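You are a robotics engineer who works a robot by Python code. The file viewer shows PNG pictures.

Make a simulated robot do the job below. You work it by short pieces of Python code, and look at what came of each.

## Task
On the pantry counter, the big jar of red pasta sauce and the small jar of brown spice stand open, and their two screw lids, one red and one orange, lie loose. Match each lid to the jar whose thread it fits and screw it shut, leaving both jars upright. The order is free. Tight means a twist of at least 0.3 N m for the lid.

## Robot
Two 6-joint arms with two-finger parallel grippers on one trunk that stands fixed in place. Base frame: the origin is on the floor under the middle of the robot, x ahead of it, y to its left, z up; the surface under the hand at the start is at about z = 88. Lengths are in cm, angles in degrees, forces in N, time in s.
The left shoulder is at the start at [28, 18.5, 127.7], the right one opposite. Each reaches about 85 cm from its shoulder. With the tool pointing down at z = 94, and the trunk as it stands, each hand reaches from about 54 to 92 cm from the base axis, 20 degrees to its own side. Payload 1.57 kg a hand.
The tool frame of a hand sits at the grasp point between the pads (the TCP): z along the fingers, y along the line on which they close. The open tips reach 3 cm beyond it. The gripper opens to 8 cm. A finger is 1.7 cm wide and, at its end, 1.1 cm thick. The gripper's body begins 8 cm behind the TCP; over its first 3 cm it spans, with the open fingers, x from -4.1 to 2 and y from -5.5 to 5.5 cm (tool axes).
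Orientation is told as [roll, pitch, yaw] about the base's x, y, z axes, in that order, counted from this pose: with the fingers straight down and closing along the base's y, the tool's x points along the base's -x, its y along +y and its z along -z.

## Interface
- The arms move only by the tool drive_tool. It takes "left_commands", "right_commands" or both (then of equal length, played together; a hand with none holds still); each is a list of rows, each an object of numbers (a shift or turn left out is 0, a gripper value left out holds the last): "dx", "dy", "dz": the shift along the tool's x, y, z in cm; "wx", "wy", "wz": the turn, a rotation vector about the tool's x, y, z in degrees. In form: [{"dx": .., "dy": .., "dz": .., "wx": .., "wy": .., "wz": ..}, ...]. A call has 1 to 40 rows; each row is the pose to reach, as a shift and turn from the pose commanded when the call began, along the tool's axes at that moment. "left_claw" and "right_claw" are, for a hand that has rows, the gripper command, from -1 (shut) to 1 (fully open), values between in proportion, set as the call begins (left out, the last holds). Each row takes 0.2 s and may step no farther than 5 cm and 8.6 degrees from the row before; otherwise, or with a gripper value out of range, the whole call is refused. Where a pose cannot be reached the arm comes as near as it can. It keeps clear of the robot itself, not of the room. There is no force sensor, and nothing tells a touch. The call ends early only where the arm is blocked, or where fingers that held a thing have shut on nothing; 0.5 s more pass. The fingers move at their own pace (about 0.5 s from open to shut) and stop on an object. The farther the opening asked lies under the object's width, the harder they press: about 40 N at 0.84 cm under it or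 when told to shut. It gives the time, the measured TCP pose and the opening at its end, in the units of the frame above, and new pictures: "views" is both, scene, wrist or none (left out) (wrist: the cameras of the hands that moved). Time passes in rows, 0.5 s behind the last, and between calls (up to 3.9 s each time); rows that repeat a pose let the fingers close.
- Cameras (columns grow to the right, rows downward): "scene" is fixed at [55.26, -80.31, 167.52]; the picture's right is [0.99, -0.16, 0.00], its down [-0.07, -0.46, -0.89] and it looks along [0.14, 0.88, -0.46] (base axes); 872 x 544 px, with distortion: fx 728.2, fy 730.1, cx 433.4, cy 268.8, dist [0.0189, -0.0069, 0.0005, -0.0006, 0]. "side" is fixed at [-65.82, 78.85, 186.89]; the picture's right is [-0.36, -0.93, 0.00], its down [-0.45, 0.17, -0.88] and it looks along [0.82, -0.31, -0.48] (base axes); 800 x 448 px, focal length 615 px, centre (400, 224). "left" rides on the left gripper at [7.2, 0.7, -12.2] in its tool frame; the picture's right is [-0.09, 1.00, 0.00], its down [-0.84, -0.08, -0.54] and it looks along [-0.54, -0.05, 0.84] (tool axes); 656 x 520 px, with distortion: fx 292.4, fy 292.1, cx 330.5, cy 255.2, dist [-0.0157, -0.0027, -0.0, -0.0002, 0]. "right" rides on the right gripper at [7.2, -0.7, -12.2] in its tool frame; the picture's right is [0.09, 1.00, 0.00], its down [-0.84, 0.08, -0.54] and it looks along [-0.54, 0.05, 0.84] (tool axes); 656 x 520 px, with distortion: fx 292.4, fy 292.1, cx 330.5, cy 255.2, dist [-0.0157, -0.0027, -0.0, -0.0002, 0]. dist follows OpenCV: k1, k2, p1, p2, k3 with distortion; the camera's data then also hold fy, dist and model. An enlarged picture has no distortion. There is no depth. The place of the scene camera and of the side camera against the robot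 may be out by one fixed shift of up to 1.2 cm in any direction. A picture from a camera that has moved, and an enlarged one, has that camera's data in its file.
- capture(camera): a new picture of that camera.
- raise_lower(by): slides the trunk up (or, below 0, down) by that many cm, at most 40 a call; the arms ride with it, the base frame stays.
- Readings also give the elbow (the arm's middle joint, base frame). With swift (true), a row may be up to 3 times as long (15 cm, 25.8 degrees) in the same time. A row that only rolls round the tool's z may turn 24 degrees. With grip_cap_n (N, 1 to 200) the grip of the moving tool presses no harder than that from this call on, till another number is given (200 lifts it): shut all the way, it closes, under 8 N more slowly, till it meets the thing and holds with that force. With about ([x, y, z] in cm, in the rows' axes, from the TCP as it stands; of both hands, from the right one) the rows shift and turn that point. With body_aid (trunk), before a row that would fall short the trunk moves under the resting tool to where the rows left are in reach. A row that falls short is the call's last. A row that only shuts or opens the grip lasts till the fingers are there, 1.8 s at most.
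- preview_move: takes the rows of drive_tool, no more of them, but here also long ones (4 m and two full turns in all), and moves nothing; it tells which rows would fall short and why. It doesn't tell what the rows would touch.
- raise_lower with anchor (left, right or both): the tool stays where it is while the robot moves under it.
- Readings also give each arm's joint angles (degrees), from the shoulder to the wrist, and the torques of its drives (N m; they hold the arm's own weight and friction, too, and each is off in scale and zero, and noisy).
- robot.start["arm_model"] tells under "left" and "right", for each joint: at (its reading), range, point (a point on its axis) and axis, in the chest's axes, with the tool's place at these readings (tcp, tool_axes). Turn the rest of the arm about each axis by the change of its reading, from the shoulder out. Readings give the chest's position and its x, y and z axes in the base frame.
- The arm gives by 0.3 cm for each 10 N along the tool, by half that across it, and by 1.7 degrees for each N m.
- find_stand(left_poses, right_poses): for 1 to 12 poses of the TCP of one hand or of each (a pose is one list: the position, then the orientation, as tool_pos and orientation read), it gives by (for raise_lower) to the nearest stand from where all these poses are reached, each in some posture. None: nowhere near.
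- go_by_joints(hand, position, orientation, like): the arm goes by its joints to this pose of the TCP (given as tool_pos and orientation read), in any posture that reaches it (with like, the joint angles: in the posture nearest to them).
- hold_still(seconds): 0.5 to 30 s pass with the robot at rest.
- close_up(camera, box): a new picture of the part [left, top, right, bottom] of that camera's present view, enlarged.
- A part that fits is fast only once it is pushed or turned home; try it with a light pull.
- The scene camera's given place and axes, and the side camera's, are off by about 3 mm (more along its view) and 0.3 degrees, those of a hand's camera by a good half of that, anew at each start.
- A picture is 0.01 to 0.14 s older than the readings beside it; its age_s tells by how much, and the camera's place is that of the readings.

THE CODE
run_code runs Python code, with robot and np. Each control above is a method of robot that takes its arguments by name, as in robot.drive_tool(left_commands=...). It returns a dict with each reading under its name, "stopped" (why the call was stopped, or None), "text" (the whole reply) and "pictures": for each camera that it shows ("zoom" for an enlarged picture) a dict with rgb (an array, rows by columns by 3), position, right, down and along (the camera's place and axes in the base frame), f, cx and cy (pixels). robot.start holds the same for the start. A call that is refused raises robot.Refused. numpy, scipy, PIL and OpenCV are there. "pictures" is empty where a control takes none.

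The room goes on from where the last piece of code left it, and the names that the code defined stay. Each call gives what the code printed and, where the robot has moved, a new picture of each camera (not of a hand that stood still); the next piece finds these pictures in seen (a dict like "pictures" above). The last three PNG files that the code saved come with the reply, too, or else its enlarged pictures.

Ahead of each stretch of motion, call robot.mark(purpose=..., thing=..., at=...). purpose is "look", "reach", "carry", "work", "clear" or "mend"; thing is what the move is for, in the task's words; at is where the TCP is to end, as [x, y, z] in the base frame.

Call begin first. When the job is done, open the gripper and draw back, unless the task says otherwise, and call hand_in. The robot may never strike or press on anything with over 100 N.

Request:
begin()

```text
The code runs in /workdir/runs/start0.
time_s: 0.0
left_tool_pos: [44.01, 42.26, 127.62]
left_orientation: [0.0, 0.0, 0.0]
left_finger_gap: 8.02
left_joint angles: [56.2, -4.2, 0.0, 122.0, 0.0, 62.1, -56.2]
left_joint torques: [-0.1, -5.77, -0.17, -4.68, -0.01, 0.07, -0.02]
left_elbow: [28.83, 19.72, 160.92]
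right_tool_pos: [60.31, -8.17, 125.88]
right_orientation: [0.0, 0.0, 0.2]
right_finger_gap: 8.04
right_joint angles: [-17.8, 6.0, 0.0, 114.1, 0.0, 59.9, 17.8]
right_joint torques: [0.15, -7.21, 0.04, -4.59, 0.09, -0.02, 0.06]
right_elbow: [34.46, -16.29, 160.11]
trunk travel left (down, up): [-87.2, 11.8]
chest position: [27.95, 0.02, 127.67]
chest axes: [[1.0, 0.0, -0.0001], [0.0, 1.0, 0.0], [0.0001, 0.0, 1.0]]
at 0 s; pictures: scene, right, left, side
```

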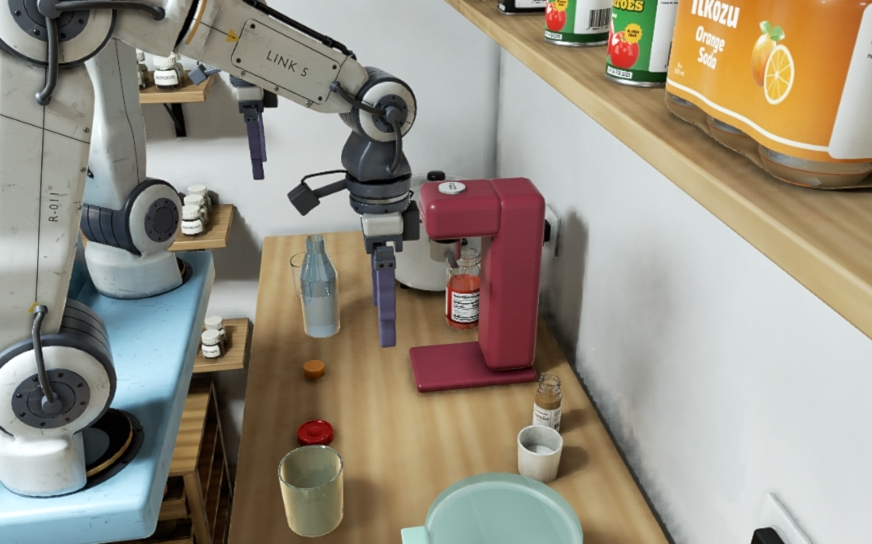

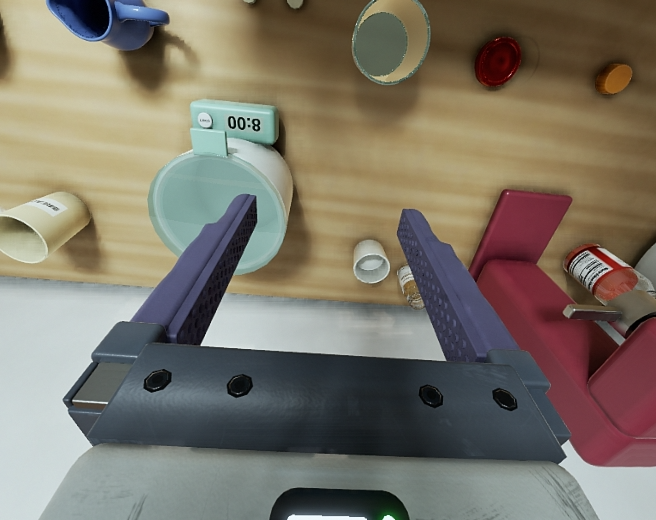

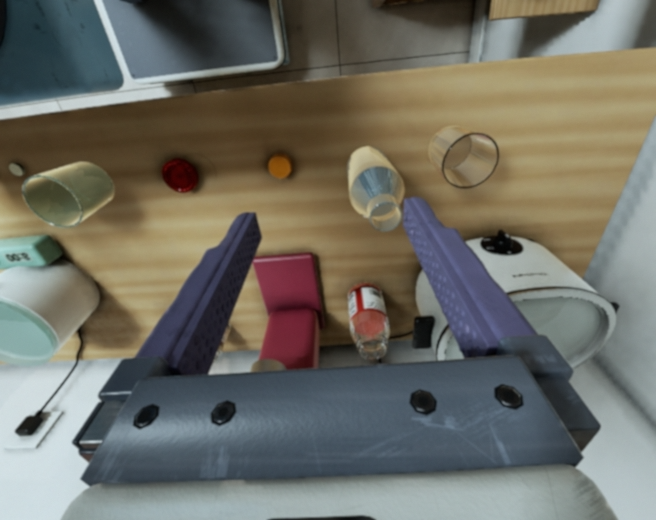

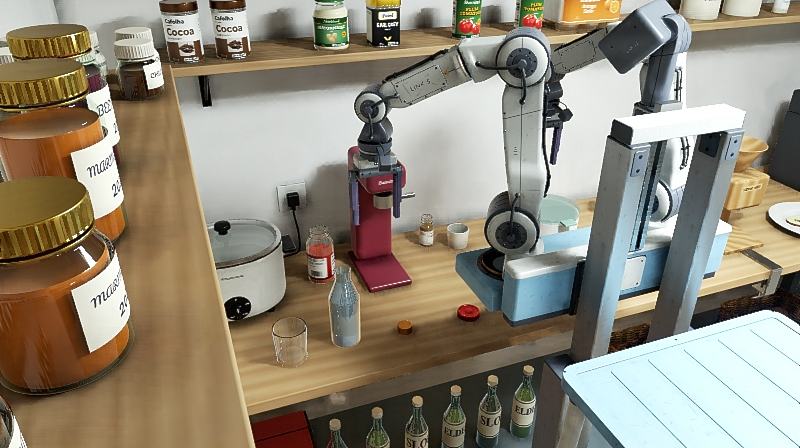

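```python
import json
from PIL import Image
print(robot.start.keys())
print(robot.start['arm_model'])
for k,v in robot.start['pictures'].items():
    print(k,{a:b for a,b in v.items() if a!='rgb'})
def zoom(cam,box,name):
    r=robot.close_up(camera=cam,box=box)
    p=r['pictures']['zoom']
    Image.fromarray(p['rgb']).save(name+'.png')
    print(name,p['rgb'].shape,{a:b for a,b in p.items() if a!='rgb'})
    return p
z1=zoom('scene',[270,330,400,470],'z1')
z2=zoom('scene',[490,350,610,490],'z2')
z3=zoom('scene',[410,225,530,345],'z3')
```

```text
dict_keys(['stopped', 'text', 'time_s', 'left_tool_pos', 'left_orientation', 'left_finger_gap', 'left_joint angles', 'left_joint torques', 'left_elbow', 'right_tool_pos', 'right_orientation', 'right_finger_gap', 'right_joint angles', 'right_joint torques', 'right_elbow', 'trunk travel left (down, up)', 'chest position', 'chest axes', 'pictures', 'arm_model'])
{'left': {'at': [56.24, -4.17, 0.0, 122.05, -0.01, 62.13, -56.24], 'range': [[-112.0, 112.0], [-18.0, 155.0], [0.0, 0.0], [2.0, 147.0], [-164.0, 164.0], [-115.0, 115.0], [-172.0, 172.0]], 'point': [[-0.01, 18.5, -9.99], [-0.01, 18.5, 0.01], [-0.41, 17.9, 9.84], [0.63, 19.45, 33.04], [6.13, 27.68, 31.82], [15.86, 42.24, 22.56], [15.86, 42.24, 15.56]], 'axis': [[-0.0001, 0.0, 1.0], [-0.8314, 0.5557, 0.0], [0.0, 0.0, 0.0], [-0.8314, 0.5557, 0.0], [-0.4913, -0.7349, 0.4675], [-0.8313, 0.5558, 0.0001], [0.0001, 0.0, 1.0]], 'slides': [False, False, False, False, False, False, False], 'tcp': [15.86, 42.24, 0.06], 'tool_axes': [[-1.0, 0.0, 0.0001], [0.0, 1.0, 0.0], [-0.0001, 0.0, -1.0]]}, 'right': {'at': [-17.79, 6.01, 0.0, 114.06, -0.01, 59.92, 17.8], 'range': [[-112.0, 112.0], [-18.0, 155.0], [0.0, 0.0], [2.0, 147.0], [-164.0, 164.0], [-115.0, 115.0], [-172.0, 172.0]], 'point':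 [[-0.01, -18.5, -9.99], [-0.01, -18.5, 0.01], [0.97, -18.19, 9.81], [6.63, -16.38, 32.32], [16.0, -13.37, 30.72], [32.33, -8.13, 20.79], [32.33, -8.13, 13.79]], 'axis': [[0.0001, 0.0, -1.0], [-0.3055, 0.9522, 0.0], [0.0, 0.0, 0.0], [-0.3055, 0.9522, 0.0], [0.824, 0.2644, -0.5011], [-0.3056, 0.9522, -0.0001], [0.0001, 0.0, -1.0]], 'slides': [False, False, False, False, False, False, False], 'tcp': [32.33, -8.13, -1.71], 'tool_axes': [[-1.0, 0.0, -0.0001], [0.0, 1.0, 0.0], [0.0001, 0.0, -1.0]]}}
scene {'position': array([ 55.26, -80.31, 167.52]), 'right': array([ 0.9878, -0.1556,  0.    ]), 'down': array([-0.0721, -0.4581, -0.886 ]), 'along': array([ 0.1378,  0.8752, -0.4638]), 'f': 728.2, 'cx': 433.4, 'cy': 268.8, 'fy': 730.1, 'dist': array([ 0.0189, -0.0069,  0.0005, -0.0006,  0.    ]), 'model': 'radial', 'age_s': 0.078}
right {'position': array([ 53.13,  -8.74, 138.02]), 'right': array([-9.190e-02,  9.958e-01, -1.000e-04]), 'down': array([0.8366, 0.0772, 0.5424]), 'along': array([ 0.5401,  0.0497, -0.8402]), 'f': 292.4, 'cx': 330.5, 'cy': 255.2, 'fy': 292.1, 'dist': array([-0.0157, -0.0027, -0.    , -0.0002,  0.    ]), 'model': 'radial', 'age_s': 0.046}
left {'position': array([ 36.8 ,  42.89, 139.87]), 'right': array([ 9.340e-02,  9.956e-01, -7.000e-04]), 'down': array([ 0.8366, -0.0781,  0.5422]), 'along': array([ 0.5398, -0.0512, -0.8403]), 'f': 292.4, 'cx': 330.5, 'cy': 255.2, 'fy': 292.1, 'dist': array([-0.0157, -0.0027, -0.    , -0.0002,  0.    ]), 'model': 'radial', 'age_s': 0.028}
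side {'position': array([-65.82,  78.85, 186.89]), 'right': array([-0.3561, -0.9344,  0.    ]), 'down': array([-0.4463,  0.1701, -0.8786]), 'along': array([ 0.821 , -0.3129, -0.4776]), 'f': 615.4, 'cx': 400.0, 'cy': 224.0, 'age_s': 0.096}
z1 (545, 872, 3) {'position': array([ 55.26, -80.31, 167.52]), 'right': array([ 0.9878, -0.1556,  0.    ]), 'down': array([-0.0721, -0.4581, -0.886 ]), 'along': array([ 0.1378,  0.8752, -0.4638]), 'f': 2847.7, 'cx': 820.0, 'cy': -238.5, 'age_s': 0.078}
z2 (545, 872, 3) {'position': array([ 55.26, -80.31, 167.52]), 'right': array([ 0.9878, -0.1556,  0.    ]), 'down': array([-0.0721, -0.4581, -0.886 ]), 'along': array([ 0.1378,  0.8752, -0.4638]), 'f': 2851.1, 'cx': -20.1, 'cy': -316.8, 'age_s': 0.078}
z3 (545, 872, 3) {'position': array([ 55.26, -80.31, 167.52]), 'right': array([ 0.9878, -0.1556,  0.    ]), 'down': array([-0.0721, -0.4581, -0.886 ]), 'along': array([ 0.1378,  0.8752, -0.4638]), 'f': 3316.6, 'cx': 269.4, 'cy': 198.9, 'age_s': 0.078}
at 0 s; pictures: z1.png, z2.png, z3.png
```

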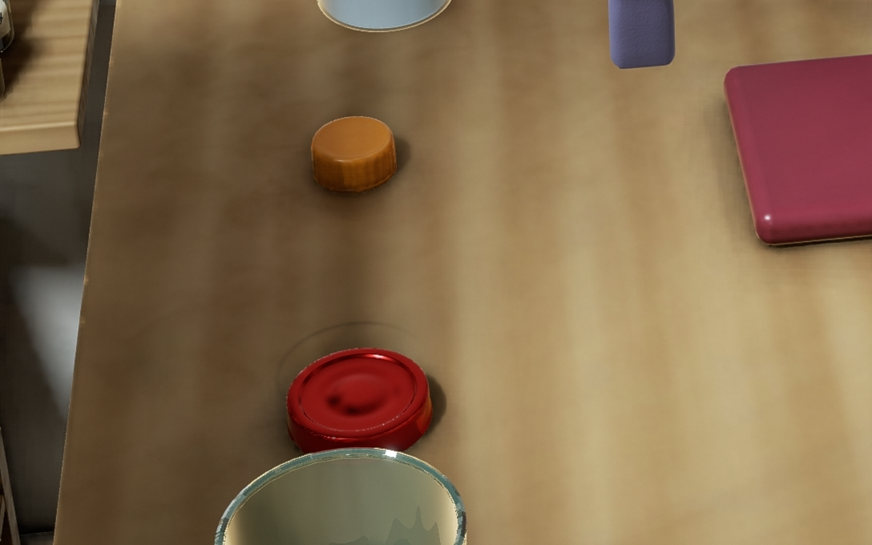

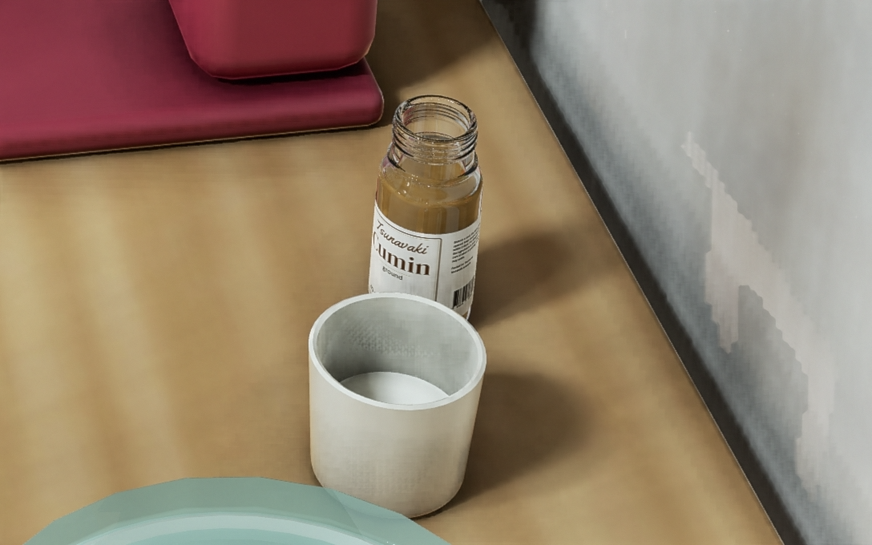

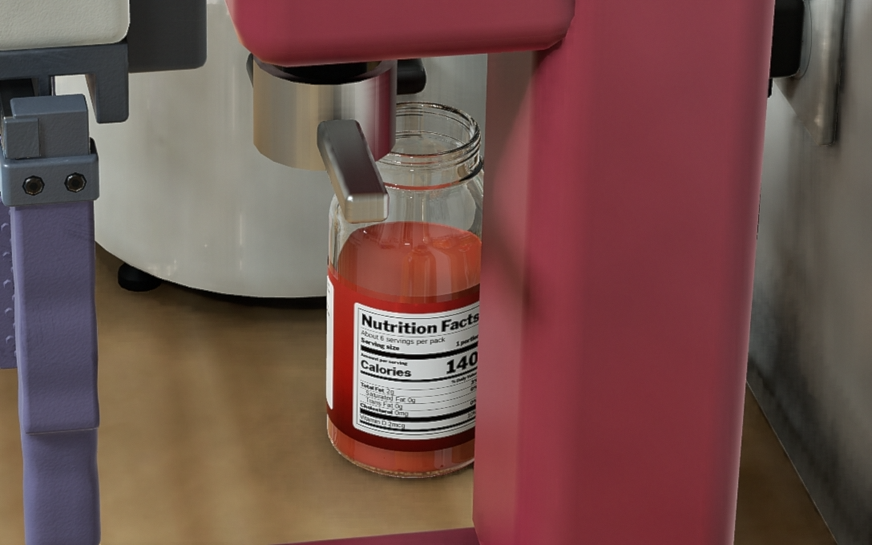

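```python
z4=zoom('side',[270,215,400,300],'z4')
z5=zoom('side',[380,200,500,275],'z5')
z6=zoom('side',[375,280,495,355],'z6')
```

```text
z4 (448, 800, 3) {'position': array([-65.82,  78.85, 186.89]), 'right': array([-0.3561, -0.9344,  0.    ]), 'down': array([-0.4463,  0.1701, -0.8786]), 'along': array([ 0.821 , -0.3129, -0.4776]), 'f': 3243.7, 'cx': 742.6, 'cy': 47.4, 'age_s': 0.096}
z5 (448, 800, 3) {'position': array([-65.82,  78.85, 186.89]), 'right': array([-0.3561, -0.9344,  0.    ]), 'down': array([-0.4463,  0.1701, -0.8786]), 'along': array([ 0.821 , -0.3129, -0.4776]), 'f': 3676.2, 'cx': 161.1, 'cy': 143.4, 'age_s': 0.096}
z6 (448, 800, 3) {'position': array([-65.82,  78.85, 186.89]), 'right': array([-0.3561, -0.9344,  0.    ]), 'down': array([-0.4463,  0.1701, -0.8786]), 'along': array([ 0.821 , -0.3129, -0.4776]), 'f': 3676.2, 'cx': 190.9, 'cy': -334.5, 'age_s': 0.096}
at 0 s; pictures: z4.png, z5.png, z6.png
```

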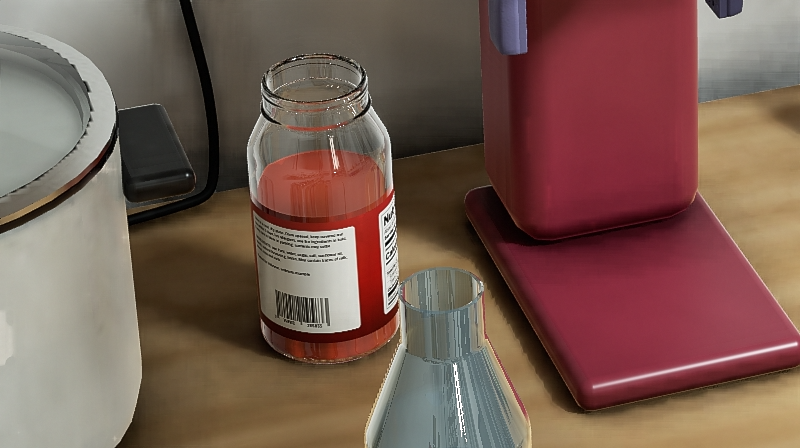

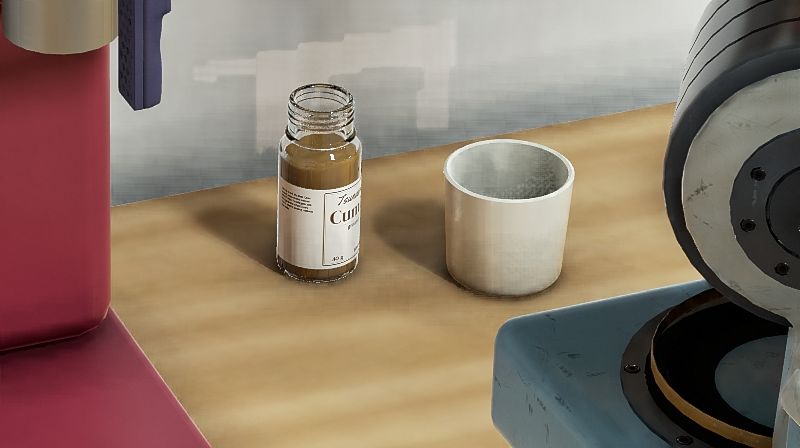

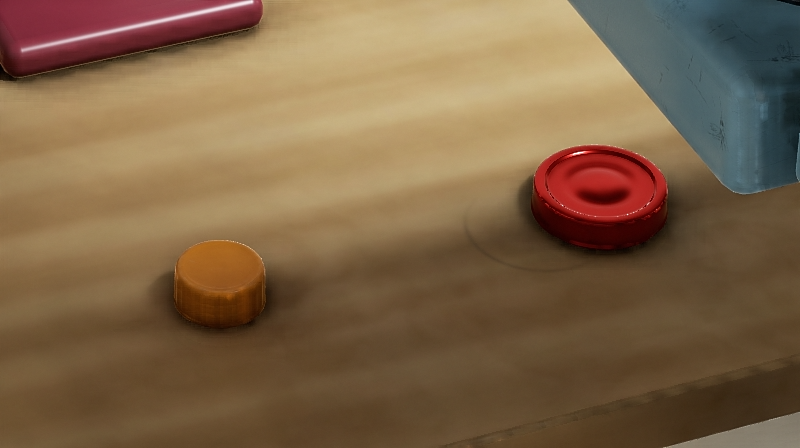

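```python
z7=zoom('left',[290,265,450,375],'z7')
z8=zoom('left',[145,120,315,220],'z8')
z9=zoom('right',[330,225,470,320],'z9')
```

```text
z7 (521, 656, 3) {'position': array([ 36.8 ,  42.89, 139.87]), 'right': array([ 9.340e-02,  9.956e-01, -7.000e-04]), 'down': array([ 0.8366, -0.0781,  0.5422]), 'along': array([ 0.5398, -0.0512, -0.8403]), 'f': 1192.6, 'cx': 165.4, 'cy': -5.6, 'age_s': 0.028}
z8 (521, 656, 3) {'position': array([ 36.8 ,  42.89, 139.87]), 'right': array([ 9.340e-02,  9.956e-01, -7.000e-04]), 'down': array([ 0.8366, -0.0781,  0.5422]), 'along': array([ 0.5398, -0.0512, -0.8403]), 'f': 1115.4, 'cx': 715.2, 'cy': 588.5, 'age_s': 0.028}
z9 (521, 656, 3) {'position': array([ 53.13,  -8.74, 138.02]), 'right': array([-9.190e-02,  9.958e-01, -1.000e-04]), 'down': array([0.8366, 0.0772, 0.5424]), 'along': array([ 0.5401,  0.0497, -0.8402]), 'f': 1363.0, 'cx': 2.3, 'cy': 179.3, 'age_s': 0.046}
at 0 s; pictures: z7.png, z8.png, z9.png
```

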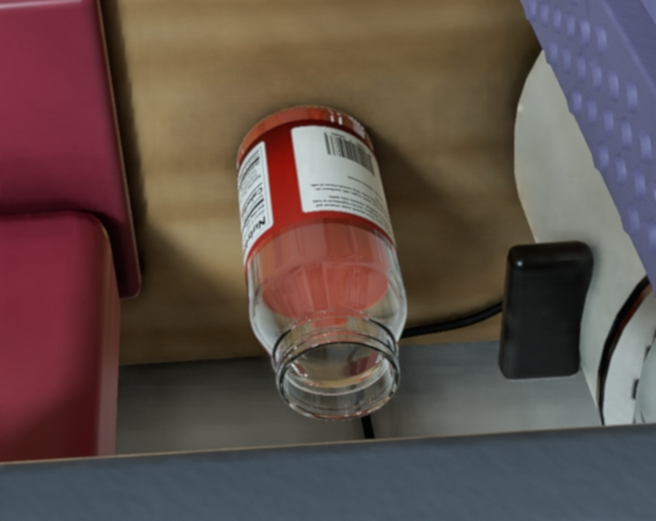

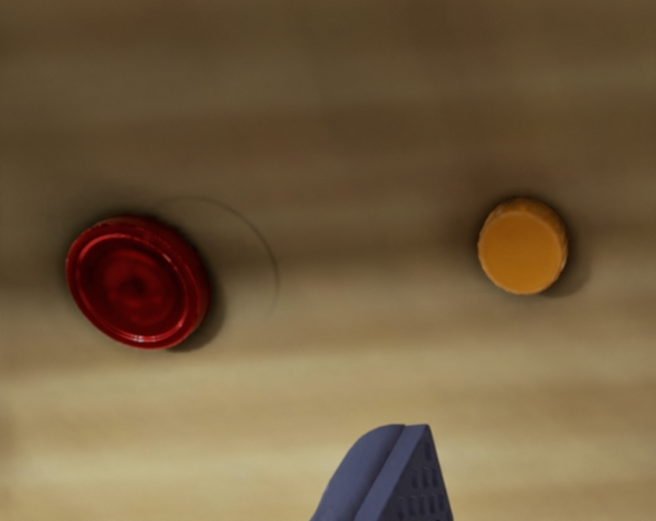

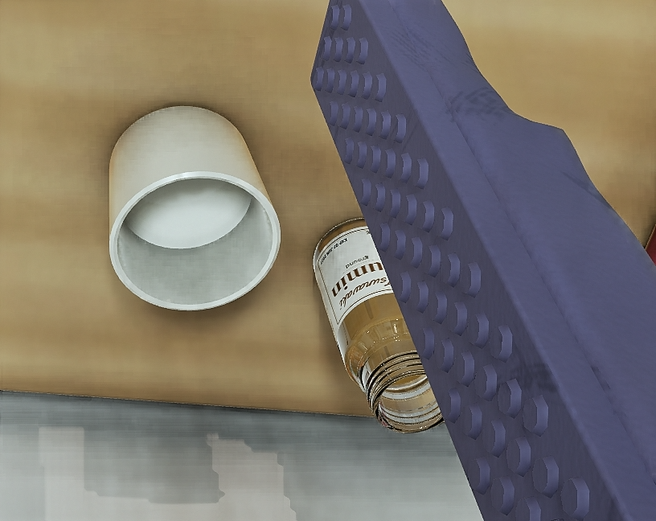

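```python
import cv2
from scipy.spatial.transform import Rotation as Rot
np.set_printoptions(precision=2,suppress=True,linewidth=150)
def ray(p,u,v):
    fy=p.get('fy',p['f'])
    if 'dist' in p:
        K=np.array([[p['f'],0,p['cx']],[0,fy,p['cy']],[0,0,1]])
        x,y=cv2.undistortPoints(np.array([[[u,v]]],float),K,np.array(p['dist'],float))[0,0]
    else:
        x,y=(u-p['cx'])/p['f'],(v-p['cy'])/fy
    d=np.array(p['right'])*x+np.array(p['down'])*y+np.array(p['along'])
    return np.array(p['position'],float),d/np.linalg.norm(d)
def proj(p,X):
    X=np.atleast_2d(X)-np.array(p['position'])
    x=X@p['right']/(X@p['along']); y=X@p['down']/(X@p['along'])
    if 'dist' in p:
        k1,k2,p1,p2,k3=p['dist']; r2=x*x+y*y; s=1+k1*r2+k2*r2**2+k3*r2**3
        x,y=x*s+2*p1*x*y+p2*(r2+2*x*x), y*s+p1*(r2+2*y*y)+2*p2*x*y
    return np.c_[x*p['f']+p['cx'],y*p.get('fy',p['f'])+p['cy']]
def tri(obs):
    A=np.zeros((3,3));b=np.zeros(3);R=[ray(*o) for o in obs]
    for o,d in R:
        M=np.eye(3)-np.outer(d,d);A+=M;b+=M@o
    X=np.linalg.solve(A,b)
    return X,np.array([(np.eye(3)-np.outer(d,d))@(X-o) for o,d in R])
def onz(p,u,v,z):
    o,d=ray(p,u,v);return o+d*(z-o[2])/d[2]
S=robot.start['pictures']
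for n,obs in dict(orange=[(z1,353,139),(z6,220,265),(z8,521,252),(S['right'],617,79)],red=[(z1,359,392),(z6,600,183),(z8,131,285),(S['right'],499,62)],
   spice=[(z2,435,118),(z5,321,98),(z9,414,403)],big=[(z3,428,130),(z4,315,78),(z7,338,381)],cup=[(z2,398,351),(z5,509,171),(z9,195,241)]).items():
    X,res=tri(obs);print(n,X,'\n',res)
    print('  fixed only',tri(obs[:2])[0], 'hand only', tri(obs[2:])[0] if len(obs)>3 else None)
za=zoom('right',[450,10,656,120],'za')
zb=zoom('scene',[380,160,580,400],'zb')
zc=zoom('side',[190,130,480,380],'zc')
```

```text
orange [50.53 32.84 89.49] 
 [[-0.18  0.12  0.18]
 [-0.29 -0.23 -0.24]
 [ 0.12  0.04  0.02]
 [ 0.36  0.07  0.04]]
  fixed only [50.88 32.88 89.41] hand only [50.29 32.77 89.5 ]
red [50.46 14.8  89.24] 
 [[-0.27  0.13  0.17]
 [-0.27 -0.32 -0.12]
 [ 0.17  0.16 -0.04]
 [ 0.37  0.03 -0.01]]
  fixed only [50.86 14.89 89.05] hand only [50.17 14.7  89.42]
spice [88.5  10.95 97.63] 
 [[-0.    0.07  0.09]
 [-0.24 -0.12 -0.32]
 [ 0.24  0.05  0.23]]
  fixed only [88.64 10.97 97.73] hand only None
big [ 82.29  46.56 103.29] 
 [[ 0.07  0.06  0.15]
 [-0.12 -0.01 -0.21]
 [ 0.05 -0.06  0.06]]
  fixed only [ 82.32  46.5  103.33] hand only None
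cup [84.45  1.91 93.59] 
 [[-0.1   0.1   0.07]
 [-0.26 -0.12 -0.33]
 [ 0.37  0.02  0.26]]
  fixed only [84.69  1.89 93.69] hand only None
za (521, 656, 3) {'position': array([ 53.13,  -8.74, 138.02]), 'right': array([-0.09,  1.  , -0.  ]), 'down': array([0.84, 0.08, 0.54]), 'along': array([ 0.54,  0.05, -0.84]), 'f': 867.6, 'cx': -357.2, 'cy': 829.8, 'age_s': 0.046}
zb (545, 872, 3) {'position': array([ 55.26, -80.31, 167.52]), 'right': array([ 0.99, -0.16,  0.  ]), 'down': array([-0.07, -0.46, -0.89]), 'along': array([ 0.14,  0.88, -0.46]), 'f': 1658.9, 'cx': 329.8, 'cy': 247.0, 'age_s': 0.078}
zc (448, 800, 3) {'position': array([-65.82,  78.85, 186.89]), 'right': array([-0.36, -0.93,  0.  ]), 'down': array([-0.45,  0.17, -0.88]), 'along': array([ 0.82, -0.31, -0.48]), 'f': 1102.9, 'cx': 516.5, 'cy': 168.4, 'age_s': 0.096}
at 0 s; pictures: za.png, zb.png, zc.png
```

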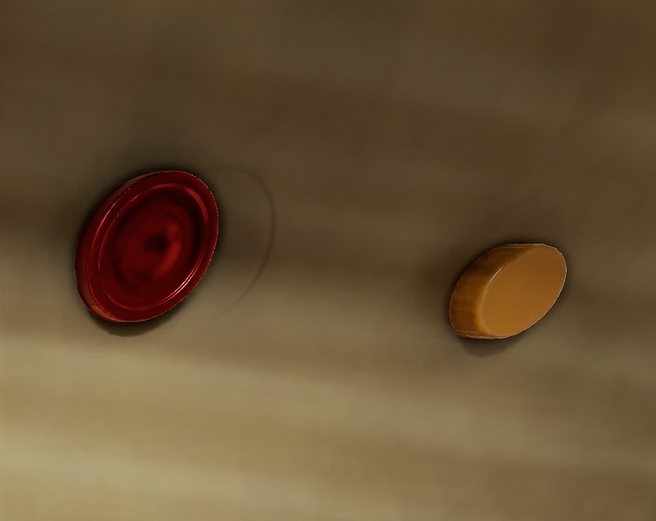

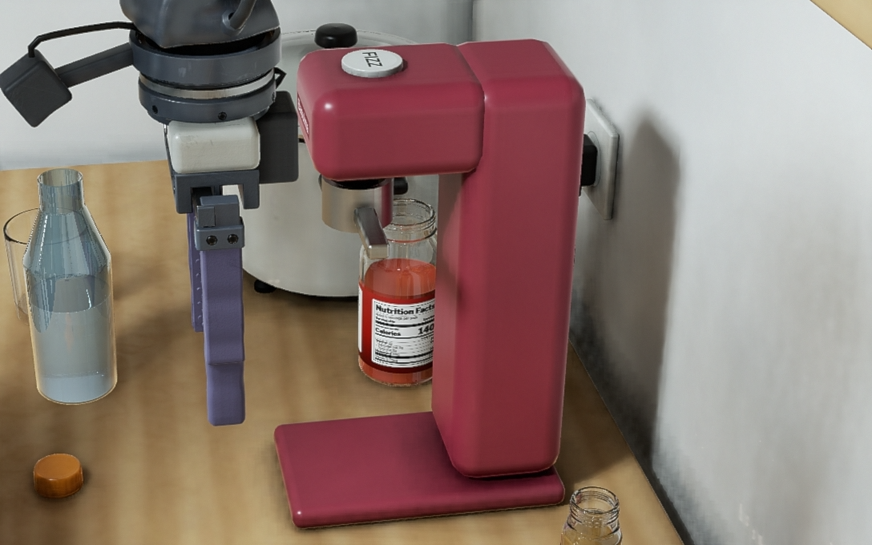

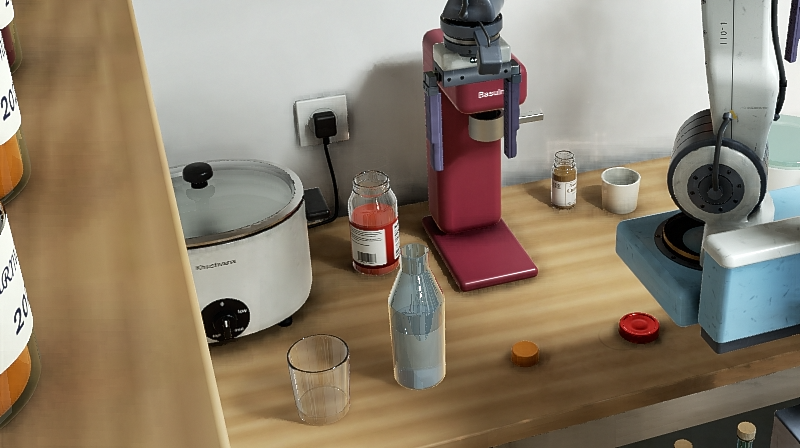

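```python
L,Rr,SC,SD=S['left'],S['right'],S['scene'],S['side']
def T(n,obs):
    X,res=tri(obs);print(n,X,np.linalg.norm(res,axis=1));return X
T('soda base front left',[(zb,277,428),(zc,460,283),(L,316,254),(Rr,571,197)])
T('soda base front right',[(zb,295,516),(zc,538,268),(L,254,258),(Rr,504,190)])
T('bottle top',[(zb,60,177),(zc,414,250),(L,386,217)])
T('lever end',[(zb,376,250),(zc,541,118),(Rr,566,311)])
T('glass top',[(zc,318,353),(L,470,160)])
T('green glass top',[(SC,311,466),(Rr,388,38),(L,52,198)])
T('appliance top',[(SC,503,525),(Rr,216,213)])
T('cooker knob',[(zb,336,33),(zc,197,170)])
T('cooker handle top outer front',[(z4,194,172),(z7,508,247)])
T('head front right top',[(zb,318,100),(zc,522,72)])
T('head front right bottom',[(zb,322,178),(zc,520,105)])
T('head front left bottom',[(zb,303,140),(zc,466,114)])
for n,p,u,v in [('front edge',SC,264,237),('front edge',SC,228,540),('front edge',L,300,82),('wall',SC,560,345),('wall',SC,668,540),('wall',Rr,300,298),('wall',z7,200,362),
   ('base back right',zb,563,503),('base back left',z7,140,295),('cooker side',z7,515,130)]:
    print(n,onz(p,u,v,87.7))
for n,p,u,v in [('col front right',zb,458,476),('col back right',zb,556,468),('col front left',zb,432,420),('col front left',z4,525,240),('col front right',z4,695,208)]:
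    print(n,onz(p,u,v,89.7))
T('platform front left top',[(SC,212,252),(SD,457,255)])
# sizes
def size(p,w,X): return w/p['f']*((np.array(X)-p['position'])@p['along'])
print('orange',size(z1,85,[50.8,32.9,89.4]),size(z6,92,[50.8,32.9,89.4]))
print('red',size(z1,143,[50.8,14.9,89.1]),size(z6,135,[50.8,14.9,89.1]))
print('spice mouth',size(z2,84,[88.6,11,97.7]),size(z5,65,[88.6,11,97.7]),'body',size(z2,106,[88.6,11,93]),size(z5,83,[88.6,11,93]))
print('big mouth',size(z4,105,[82.3,46.5,103.3]),size(z7,123,[82.3,46.5,103.3]),'body',size(z4,145,[82.3,46.5,96]))
zd=zoom('scene',[0,0,480,400],'zd')
ze=zoom('side',[330,0,760,340],'ze')
zf=zoom('scene',[270,60,450,360],'zf')
```

```text
soda base front left [69.02 36.5  89.01] [0.3  0.93 0.34 0.75]
soda base front right [68.77 23.62 89.15] [0.15 0.71 0.28 0.62]
bottle top [ 52.53  47.99 108.29] [0.22 0.33 0.19]
lever end [ 74.56  21.27 113.09] [0.08 0.12 0.18]
glass top [49.91 62.01 97.44] [0.29 0.29]
green glass top [49.91 -2.42 97.02] [0.62 0.31 0.33]
appliance top [ 71.61 -22.24 102.8 ] [0.94 0.94]
cooker knob [ 80.04  72.12 110.83] [0.39 0.39]
cooker handle top outer front [ 75.16  54.34 103.  ] [0.48 0.48]
head front right top [ 71.13  25.8  122.93] [0. 0.]
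head front right bottom [ 71.54  25.8  117.19] [0.3 0.3]
head front left bottom [ 71.49  34.06 116.84] [0.62 0.62]
front edge [38.64 94.5  87.7 ]
front edge [38.5  -4.71 87.7 ]
front edge [38.19 38.   87.7 ]
wall [98.59 34.56 87.7 ]
wall [ 98.45 -14.17  87.7 ]
wall [ 97.61 -11.58  87.7 ]
wall [98.83 39.3  87.7 ]
base back right [90.55 23.71 87.7 ]
base back left [92.31 36.06 87.7 ]
cooker side [81.16 58.41 87.7 ]
col front right [82.37 25.9  89.7 ]
col back right [90.42 25.75 89.7 ]
col front left [82.   34.12 89.7 ]
col front left [84.32 34.8  89.7 ]
col front right [84.16 24.62 89.7 ]
platform front left top [ 36.95  26.37 116.82] [0.01 0.01]
orange 4.020579098921938 3.9211489875414824
red 5.979937914808444 5.965951162885588
spice mouth 3.4438874539651367 3.370166172950329 body 4.426902192136369 4.354123488112724
big mouth 5.556432159262571 5.683396106825424 body 7.829020980670223
zd (545, 872, 3) {'position': array([ 55.26, -80.31, 167.52]), 'right': array([ 0.99, -0.16,  0.  ]), 'down': array([-0.07, -0.46, -0.89]), 'along': array([ 0.14,  0.88, -0.46]), 'f': 996.1, 'cx': 603.2, 'cy': 366.0, 'age_s': 0.078}
ze (448, 800, 3) {'position': array([-65.82,  78.85, 186.89]), 'right': array([-0.36, -0.93,  0.  ]), 'down': array([-0.45,  0.17, -0.88]), 'along': array([ 0.82, -0.31, -0.48]), 'f': 810.9, 'cx': 272.9, 'cy': 295.2, 'age_s': 0.096}
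zf (545, 872, 3) {'position': array([ 55.26, -80.31, 167.52]), 'right': array([ 0.99, -0.16,  0.  ]), 'down': array([-0.07, -0.46, -0.89]), 'along': array([ 0.14,  0.88, -0.46]), 'f': 1327.7, 'cx': 569.5, 'cy': 379.2, 'age_s': 0.078}
at 0 s; pictures: zd.png, ze.png, zf.png
```

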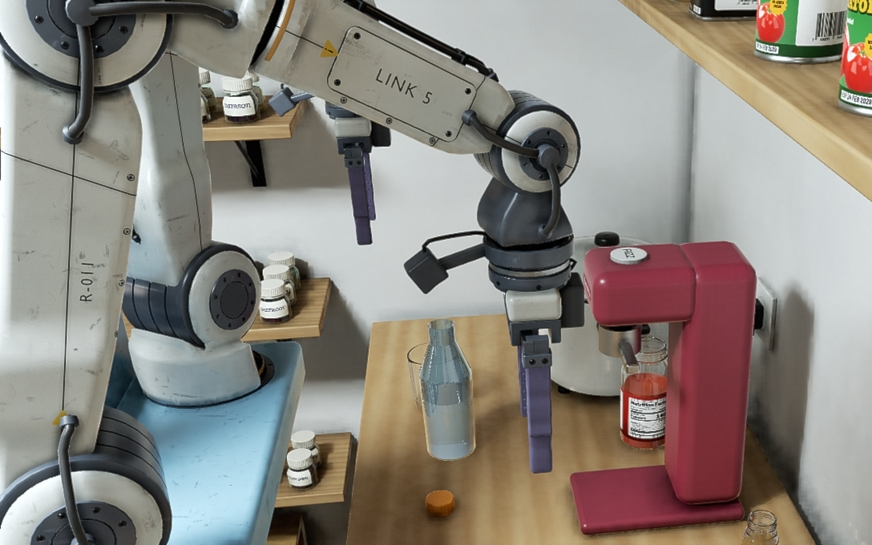

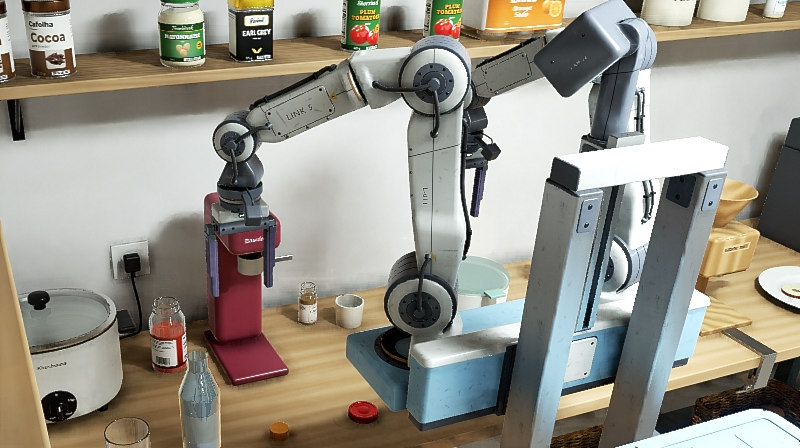

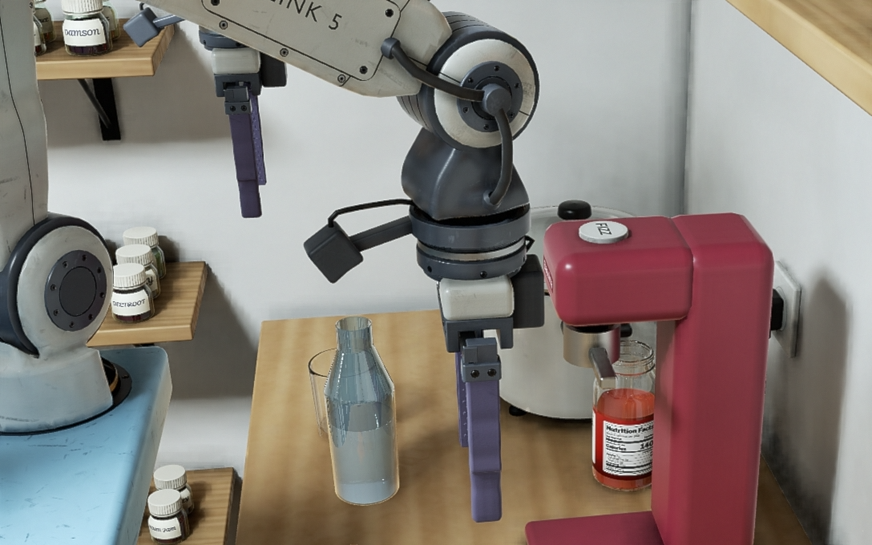

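```python
zg=zoom('side',[285,220,355,290],'zg')
zh=zoom('left',[325,278,410,368],'zh')
zi=zoom('right',[550,230,656,320],'zi')
```

```text
zg (448, 800, 3) {'position': array([-65.82,  78.85, 186.89]), 'right': array([-0.36, -0.93,  0.  ]), 'down': array([-0.45,  0.17, -0.88]), 'along': array([ 0.82, -0.31, -0.48]), 'f': 3938.8, 'cx': 912.0, 'cy': 25.6, 'age_s': 0.096}
zh (521, 656, 3) {'position': array([ 36.8 ,  42.89, 139.87]), 'right': array([ 0.09,  1.  , -0.  ]), 'down': array([ 0.84, -0.08,  0.54]), 'along': array([ 0.54, -0.05, -0.84]), 'f': 1682.0, 'cx': 114.1, 'cy': -131.2, 'age_s': 0.028}
zi (521, 656, 3) {'position': array([ 53.13,  -8.74, 138.02]), 'right': array([-0.09,  1.  , -0.  ]), 'down': array([0.84, 0.08, 0.54]), 'along': array([ 0.54,  0.05, -0.84]), 'f': 1645.9, 'cx': -1237.8, 'cy': 145.7, 'age_s': 0.046}
at 0 s; pictures: zg.png, zh.png, zi.png
```

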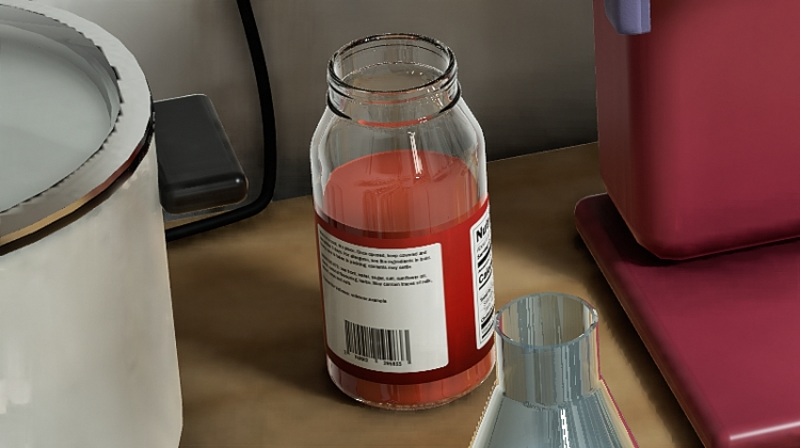

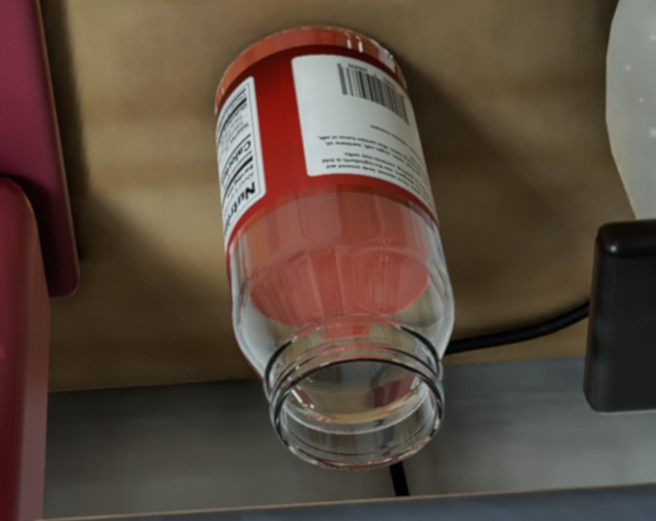

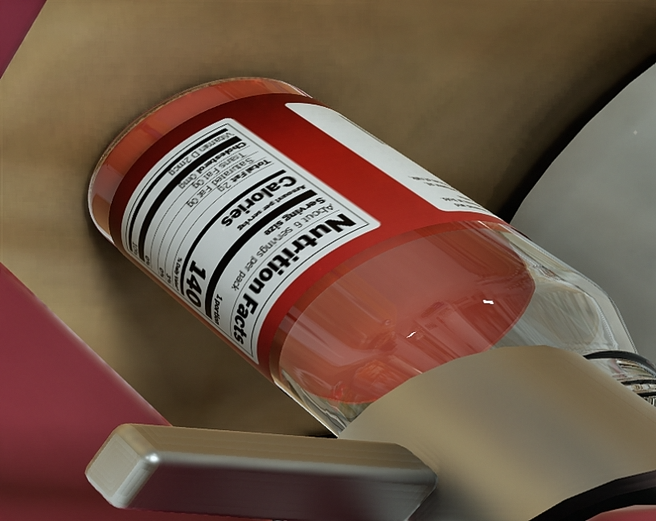

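```python
def az(p,u,v):
    o,d=ray(p,u,v);return np.arctan2(d[1],d[0])
def cyl(p,lp,rp,c):
    a=np.array([az(p,*x) for x in lp]);b=np.array([az(p,*x) for x in rp])
    D=np.linalg.norm(np.array(c[:2])-p['position'][:2]);m=(a.mean()+b.mean())/2
    print('az',np.degrees(a),np.degrees(b),'diam %.2f'%(2*D*np.sin(abs(a.mean()-b.mean())/2)),'centre',p['position'][:2]+D*np.array([np.cos(m),np.sin(m)]))
    return m
c=[82.2,46.5]
cyl(zg,[(314,205),(326,350)],[(489,195),(486,150)],c)
cyl(zh,[(216,115),(227,260)],[(412,100),(439,225),(452,285)],c)
cyl(zi,[(120,245),(268,370)],[(320,100),(505,222)],c)
cyl(z2,[(375,205),(368,285)],[(481,218),(471,305)],[88.4,10.9])
cyl(z5,[(279,180),(277,255)],[(362,180),(359,255)],[88.4,10.9])
# shelf front edge
for u,v in [(447,0),(872,338)]:
    print(ray(SC,u,v))
def edge_line(obs):
    # line along y: solve x,z
    A=[];b=[]
    for o in obs:
        P,d=ray(*o);n=np.array([d[2],-d[0]]);n/=np.linalg.norm(n);A.append(n);b.append(n@P[[0,2]])
    return np.linalg.lstsq(np.array(A),np.array(b),rcond=None)[0]
print('shelf lower front edge',edge_line([(SC,447,2),(SC,870,338),(ze,0,98),(ze,300,74)]))
print('counter front edge',edge_line([(SC,264,237),(SC,228,540),(z6,440,447),(z6,799,357),(L,300,82)]))
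print('wall edge',edge_line([(z2,480,0),(z2,785,544),(z5,115,206),(z5,675,103),(z7,200,361),(z9,0,391),(z9,360,415)]))
print(robot.preview_move.__doc__)
```

```text
az [-10.82 -10.81] [-13.73 -13.72] diam 7.70 centre [82.23 46.65]
az [-0.2 -0.2] [9.67 9.62 9.6 ] diam 7.80 centre [82.19 46.63]
az [59.56 59.59] [66.53 66.5 ] diam 7.56 centre [81.43 46.9 ]
az [71.24 71.25] [68.65 68.67] diam 4.38 centre [88.53 10.85]
az [-22.96 -22.95] [-24.44 -24.43] diam 4.34 centre [88.5  11.12]
(array([ 55.26, -80.31, 167.52]), array([ 0.17,  0.98, -0.13]))
(array([ 55.26, -80.31, 167.52]), array([ 0.62,  0.63, -0.47]))
shelf lower front edge [ 77.41 150.57]
counter front edge [38.5  88.02]
wall edge [97.86 88.14]
None
at 0 s; pictures: none, as the robot has not moved
```

```python
from scipy.optimize import least_squares
from scipy.interpolate import PchipInterpolator
AM=robot.start['arm_model'];CH=np.array([28.05,0.0,127.62])
R0=np.diag([-1.,1,-1]);TZ=87.9
def ori(yaw,tilt=0): return Rot.from_euler('z',yaw,degrees=True).as_matrix()@Rot.from_euler('y',-tilt,degrees=True).as_matrix()@R0
def rpy2R(o): return Rot.from_euler('xyz',o,degrees=True).as_matrix()@R0
def fk(h,q):
    m=AM[h];R=np.eye(3);t=np.zeros(3);pts=[];axs=[]
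    for i in range(7):
        p=np.array(m['point'][i]);a=np.array(m['axis'][i])
        pts.append(R@p+t+CH);axs.append(R@a)
        if np.linalg.norm(a)>.5:
            Ri=Rot.from_rotvec(a/np.linalg.norm(a)*np.radians(q[i]-m['at'][i])).as_matrix()
            t=R@(p-Ri@p)+t;R=R@Ri
    return R@np.array(m['tcp'])+t+CH,R@np.array(m['tool_axes']).T,np.array(pts),np.array(axs)
IDX=[0,1,3,4,5,6]
def ik(h,p,R,q0):
    def f(x):
        q=np.zeros(7);q[IDX]=x;P,Q,_,_=fk(h,q)
        return np.r_[P-p,20*Rot.from_matrix(Q@R.T).as_rotvec(),1e-4*(x-np.array(q0)[IDX])]
    s=least_squares(f,np.array(q0,float)[IDX],method='lm');q=np.zeros(7);q[IDX]=s.x
    return q,np.linalg.norm(s.fun[:6])
def sbox(lo,hi):
    lo=np.array(lo,float);hi=np.array(hi,float);c=(lo+hi)/2;e=(hi-lo)/2
    def f(P):
        d=np.abs(P-c)-e;return np.linalg.norm(np.maximum(d,0),axis=1)+np.minimum(d.max(1),0)
    return f
def scyl(x,y,r,z1,z0=80):
    def f(P):
        d=np.c_[np.hypot(P[:,0]-x,P[:,1]-y)-r,np.abs(P[:,2]-(z0+z1)/2)-(z1-z0)/2]
        return np.linalg.norm(np.maximum(d,0),axis=1)+np.minimum(d.max(1),0)
    return f
OBS=dict(table=sbox([38.3,-200,80],[99,95,TZ]),wall=sbox([97.8,-200,0],[110,200,250]),shelf=sbox([77,-200,150.4],[99,200,175]),
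 sbase=sbox([68.5,23.3,80],[92,36.8,90]),scol=sbox([81.5,24.8,80],[91,35,124.5]),shead=sbox([70.8,25,116.5],[91,35,125]),snoz=scyl(76,30,2.9,117,110.5),lever=sbox([73.5,20.5,112],[76.5,29,114]),
 bottle=scyl(52.3,48,3.7,103),bneck=scyl(52.3,48,2.2,108.5),glass=scyl(49.9,62,4,97.6),gglass=scyl(49.8,-2.4,4.6,97.3),appl=scyl(71.4,-22,9.5,103.5),applb=sbox([55,-29,80],[63,-14.5,92.5]),appltab=sbox([59,-25,100],[64,-19,103.5]),
 cup=scyl(84.3,1.9,3.5,93.8),cooker=scyl(80,72,14.5,107),chandle=sbox([74.5,54,100.5],[84,59,103.5]),platform=sbox([10,-27,108],[37.2,27,117]))
def handpts(gap):
    P=[]
    for s in(-1,1):
        for z in np.linspace(-7.5,2.4,11):
            th=1.1+(2.4-z)*0.06
            for x in(-.3,.3):P.append([x,s*(gap/2+th/2),z,th/2+.05])
    for x in(-3.2,-1,1.1):
        for y in np.linspace(-4.6,4.6,6):
            for z in(-8.9,-10.5,-12.4):P.append([x,y,z,1.1])
    P+=[[0,0,-15,4],[0,0,-18,3.9],[8.2,0,-13.6,2.6],[5.5,0,-14.8,1.8]]
    return np.array(P)
def spheres(h,q,gap):
    p,R,pts,axs=fk(h,q);H=handpts(gap)
    S_=[np.c_[H[:,:3]@R.T+p,H[:,3]]]
    S_.append(np.array([np.r_[pts[5]+s*1.8*axs[5],4.3] for s in(-1,1)]))
    for t in np.linspace(0,1,6):S_.append([np.r_[pts[4]*(1-t)+pts[5]*t,4.3]])
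    for t in np.linspace(0,1,3):S_.append([np.r_[pts[3]*(1-t)+pts[4]*t,5]])
    S_.append(np.array([np.r_[pts[3]+s*2.5*axs[3],6] for s in(-1,1)]))
    for t in np.linspace(.3,1,6):S_.append([np.r_[pts[1]*(1-t)+pts[3]*t,5.3]])
    return np.vstack(S_)
def clear(S_,skip=()):
    return {k:(f(S_[:,:3])-S_[:,3]).min() for k,f in OBS.items() if k not in skip}
def between(A,B): return (np.linalg.norm(A[:,None,:3]-B[None,:,:3],axis=2)-A[:,None,3]-B[None,:,3]).min()
def low(d,n=4): return ', '.join('%s %.1f'%(k,v) for k,v in sorted(d.items(),key=lambda x:x[1])[:n])
def hold(x,y,z,yaw,tilt,off):
    return np.r_[np.array([x,y,z])-off*ori(yaw,tilt)[:,2],yaw,tilt]
def seed(h,w):
    p=np.array(w[:3])-22.5*ori(w[3],w[4])[:,2];s=1 if h=='left' else -1
    a=np.degrees(np.arctan2(p[1]-18.5*s,p[0]-28))
    return [a*s,70,0,100,0,-60 if w[4]>30 else 20,0 if w[4]>30 else s*(w[3]-a)]
def test(h,w,gap=8):
    q,e=ik(h,np.array(w[:3]),ori(w[3],w[4]),seed(h,w));S_=spheres(h,q,gap)
    print(h,np.array(w),'q',q.round(0),'e%.2f'%e,'elbow',fk(h,q)[2][3].round(0),low(clear(S_)));return S_
for yaw in(15,22,30):test('left',hold(81.6,46.6,96.3,yaw,70,.7))
for W,yaw in[((65,9),-30),((65,9),-50),((63,10),-60),((62,10),-70)]:
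    A=test('left',hold(*W,96.3,yaw,70,.7))
    for y2 in(195,-60,-120):
        B=test('right',[*W,105,y2,0],6);print('   between',between(A,B))
test('right',[50.2,14.7,91.2,110,0]);test('left',[50.3,32.8,91.2,75,0])
test('right',hold(88.3,10.9,92,0,60,1.5),6)
for W,yaw in[((67,9),55),((66,11),60),((68,10),50)]:
    A=test('right',hold(*W,92,yaw,60,1.5),4.4)
    for y2 in(150,55,-120):
        B=test('left',[*W,99.5,y2,0],4);print('   between',between(A,B))
```

```text
left [80.96 46.43 96.54 15.   70.  ] q [ 35.  75.   0.  99. -21. -64.   2.] e0.00 elbow [ 55.  37. 133.] bottle 1.6, bneck 2.9, table 3.0, chandle 3.8
left [80.99 46.35 96.54 22.   70.  ] q [ 31.  75.   0. 100.  -9. -65.   1.] e0.00 elbow [ 56.  35. 133.] sbase 2.9, table 3.0, bottle 3.6, chandle 4.2
left [81.03 46.27 96.54 30.   70.  ] q [ 26.  75.   0. 100.   4. -65.  -0.] e0.00 elbow [ 57.  33. 133.] sbase 1.4, table 3.0, scol 4.4, chandle 4.5
left [ 64.43   9.33  96.54 -30.    70.  ] q [   4.   81.    0.  137.  -33. -101.  -21.] e0.00 elbow [ 61.  21. 130.] table 3.0, platform 4.6, shead 5.1, gglass 7.3
right [ 65   9 105 195   0] q [ -37.   45.    0.   98.   -0.   37. -158.] e0.00 elbow [ 49.  -3. 149.] lever 7.9, shead 11.3, platform 11.6, gglass 13.5
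   between -1.481568251593024
right [ 65   9 105 -60   0] q [-37.  45.   0.  98.  -0.  37.  97.] e0.00 elbow [ 49.  -3. 149.] lever 8.6, shead 10.7, gglass 11.5, platform 11.6
   between -1.9381908889111101
right [  65    9  105 -120    0] q [-37.  45.   0.  98.  -0.  37. 157.] e0.00 elbow [ 49.  -3. 149.] lever 5.1, shead 6.5, snoz 10.1, platform 11.6
   between -1.4804872466521113
left [ 64.58   9.5   96.54 -50.    70.  ] q [ 17.  76.   0. 128. -62. -81. -23.] e0.00 elbow [ 59.  28. 132.] table 3.0, platform 6.7, shead 7.0, gglass 9.0
right [ 65   9 105 195   0] q [ -37.   45.    0.   98.   -0.   37. -158.] e0.00 elbow [ 49.  -3. 149.] lever 7.9, shead 11.3, platform 11.6, gglass 13.5
   between 2.8927809877269857
right [ 65   9 105 -60   0] q [-37.  45.   0.  98.  -0.  37.  97.] e0.00 elbow [ 49.  -3. 149.] lever 8.6, shead 10.7, gglass 11.5, platform 11.6
   between 4.1111149573398915
right [  65    9  105 -120    0] q [-37.  45.   0.  98.  -0.  37. 157.] e0.00 elbow [ 49.  -3. 149.] lever 5.1, shead 6.5, snoz 10.1, platform 11.6
   between 2.7880949141948914
left [ 62.67  10.57  96.54 -60.    70.  ] q [ 23.  75.   0. 125. -77. -73. -20.] e0.00 elbow [ 58.  31. 133.] table 3.0, platform 6.9, shead 7.6, gglass 8.1
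right [ 63  10 105 195   0] q [ -39.   43.    0.  101.   -0.   36. -156.] e0.00 elbow [ 48.  -3. 149.] lever 7.3, shead 10.3, platform 11.8, gglass 12.4
   between 2.729477988270972
right [ 63  10 105 -60   0] q [-39.  43.   0. 101.  -0.  36.  99.] e0.00 elbow [ 48.  -3. 149.] lever 9.0, gglass 10.7, shead 11.4, platform 11.8
   between 4.313716194095557
right [  63   10  105 -120    0] q [-39.  43.   0. 101.  -0.  36. 159.] e0.00 elbow [ 48.  -3. 149.] lever 6.0, shead 6.1, snoz 10.3, platform 11.8
   between 3.03972148497557
left [ 61.78  10.62  96.54 -70.    70.  ] q [ 24.  74.   0. 120. -89. -70. -15.] e0.00 elbow [ 58.  32. 133.] table 3.0, shead 7.0, platform 7.1, gglass 7.4
right [ 62  10 105 195   0] q [ -40.   43.    0.  103.   -0.   35. -155.] e0.00 elbow [ 47.  -3. 149.] lever 7.6, shead 10.3, gglass 11.6, platform 11.9
   between 2.7272376165601484
right [ 62  10 105 -60   0] q [-40.  43.   0. 103.  -0.  35. 100.] e0.00 elbow [ 47.  -3. 149.] lever 9.7, gglass 10.1, shead 11.8, platform 11.9
   between 4.111115259132495
right [  62   10  105 -120    0] q [-40.  43.   0. 103.  -0.  35. 160.] e0.00 elbow [ 47.  -3. 149.] shead 6.6, lever 6.8, snoz 10.9, platform 11.9
   between 3.3640228140656205
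right [ 50.2  14.7  91.2 110.    0. ] q [-56.  59.   0. 108.  -0.  13. -54.] e0.00 elbow [ 45.   7. 141.] table 0.3, gglass 6.6, platform 7.2, sbase 15.0
left [50.3 32.8 91.2 75.   0. ] q [ 33.  56.   0. 136.   0. -13.  42.] e0.00 elbow [ 53.  34. 143.] table 0.3, bottle 7.2, bneck 8.6, platform 8.8
right [87.   10.9  92.75  0.   60.  ] q [-37.  82.   0.  71.  52. -41. -24.] e0.00 elbow [ 55.   1. 128.] cup 1.1, table 1.9, platform 5.6, lever 7.9
right [66.25  7.94 92.75 55.   60.  ] q [-21.  74.   0. 120. -30. -72.  -8.] e0.00 elbow [ 58.  -7. 133.] gglass 0.6, table 1.9, appltab 5.9, appl 5.9
left [ 67.    9.   99.5 150.    0. ] q [-14.  46.   0. 112.   0.  21. 164.] e0.00 elbow [ 53.  12. 148.] lever 7.6, table 8.6, shead 10.3, platform 11.4
   between 2.3727321253204434
left [67.   9.  99.5 55.   0. ] q [-14.  46.   0. 112.   0.  21.  69.] e0.00 elbow [ 53.  12. 148.] table 8.6, lever 8.9, shead 10.3, platform 11.4
   between 2.668576048969815
left [  67.     9.    99.5 -120.     0. ] q [ -14.   46.    0.  112.    0.   21. -106.] e0.00 elbow [ 53.  12. 148.] lever 2.4, shead 6.9, table 8.6, snoz 9.2
   between 2.5540954199045234
right [65.35  9.88 92.75 60.   60.  ] q [-23.  74.   0. 118. -34. -70.  -8.] e0.00 elbow [ 58.  -6. 133.] gglass 0.6, table 1.9, appl 6.2, appltab 6.9
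left [ 66.   11.   99.5 150.    0. ] q [-11.  45.   0. 116.   0.  19. 161.] e0.00 elbow [ 53.  14. 148.] lever 6.3, table 8.6, shead 8.7, platform 11.5
   between 2.502801475159546
left [66.  11.  99.5 55.   0. ] q [-11.  45.   0. 116.   0.  19.  66.] e0.00 elbow [ 53.  14. 148.] lever 7.8, table 8.6, shead 8.7, platform 11.5
   between 2.5540952548568545
left [  66.    11.    99.5 -120.     0. ] q [ -11.   45.    0.  116.    0.   19. -109.] e0.00 elbow [ 53.  14. 148.] lever 1.6, shead 5.1, snoz 7.8, table 8.6
   between 2.668576028471868
right [67.16  9.   92.75 50.   60.  ] q [-25.  74.   0. 119. -22. -72.  -6.] e0.00 elbow [ 57.  -5. 133.] gglass -0.0, table 1.9, platform 7.0, appl 7.6
left [ 68.   10.   99.5 150.    0. ] q [-12.  47.   0. 111.   0.  23. 162.] e0.00 elbow [ 54.  13. 148.] lever 6.2, table 8.6, shead 9.2, platform 11.3
   between 2.2634108755525393
left [68.  10.  99.5 55.   0. ] q [-12.  47.   0. 111.   0.  23.  67.] e0.00 elbow [ 54.  13. 148.] lever 7.5, table 8.6, shead 9.2, platform 11.3
   between 2.5540954659145947
left [  68.    10.    99.5 -120.     0. ] q [ -12.   47.    0.  111.    0.   23. -108.] e0.00 elbow [ 54.  13. 148.] lever 1.1, shead 6.0, snoz 8.0, table 8.6
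   between 2.4533457869414668
at 0 s; pictures: none, as the robot has not moved
```

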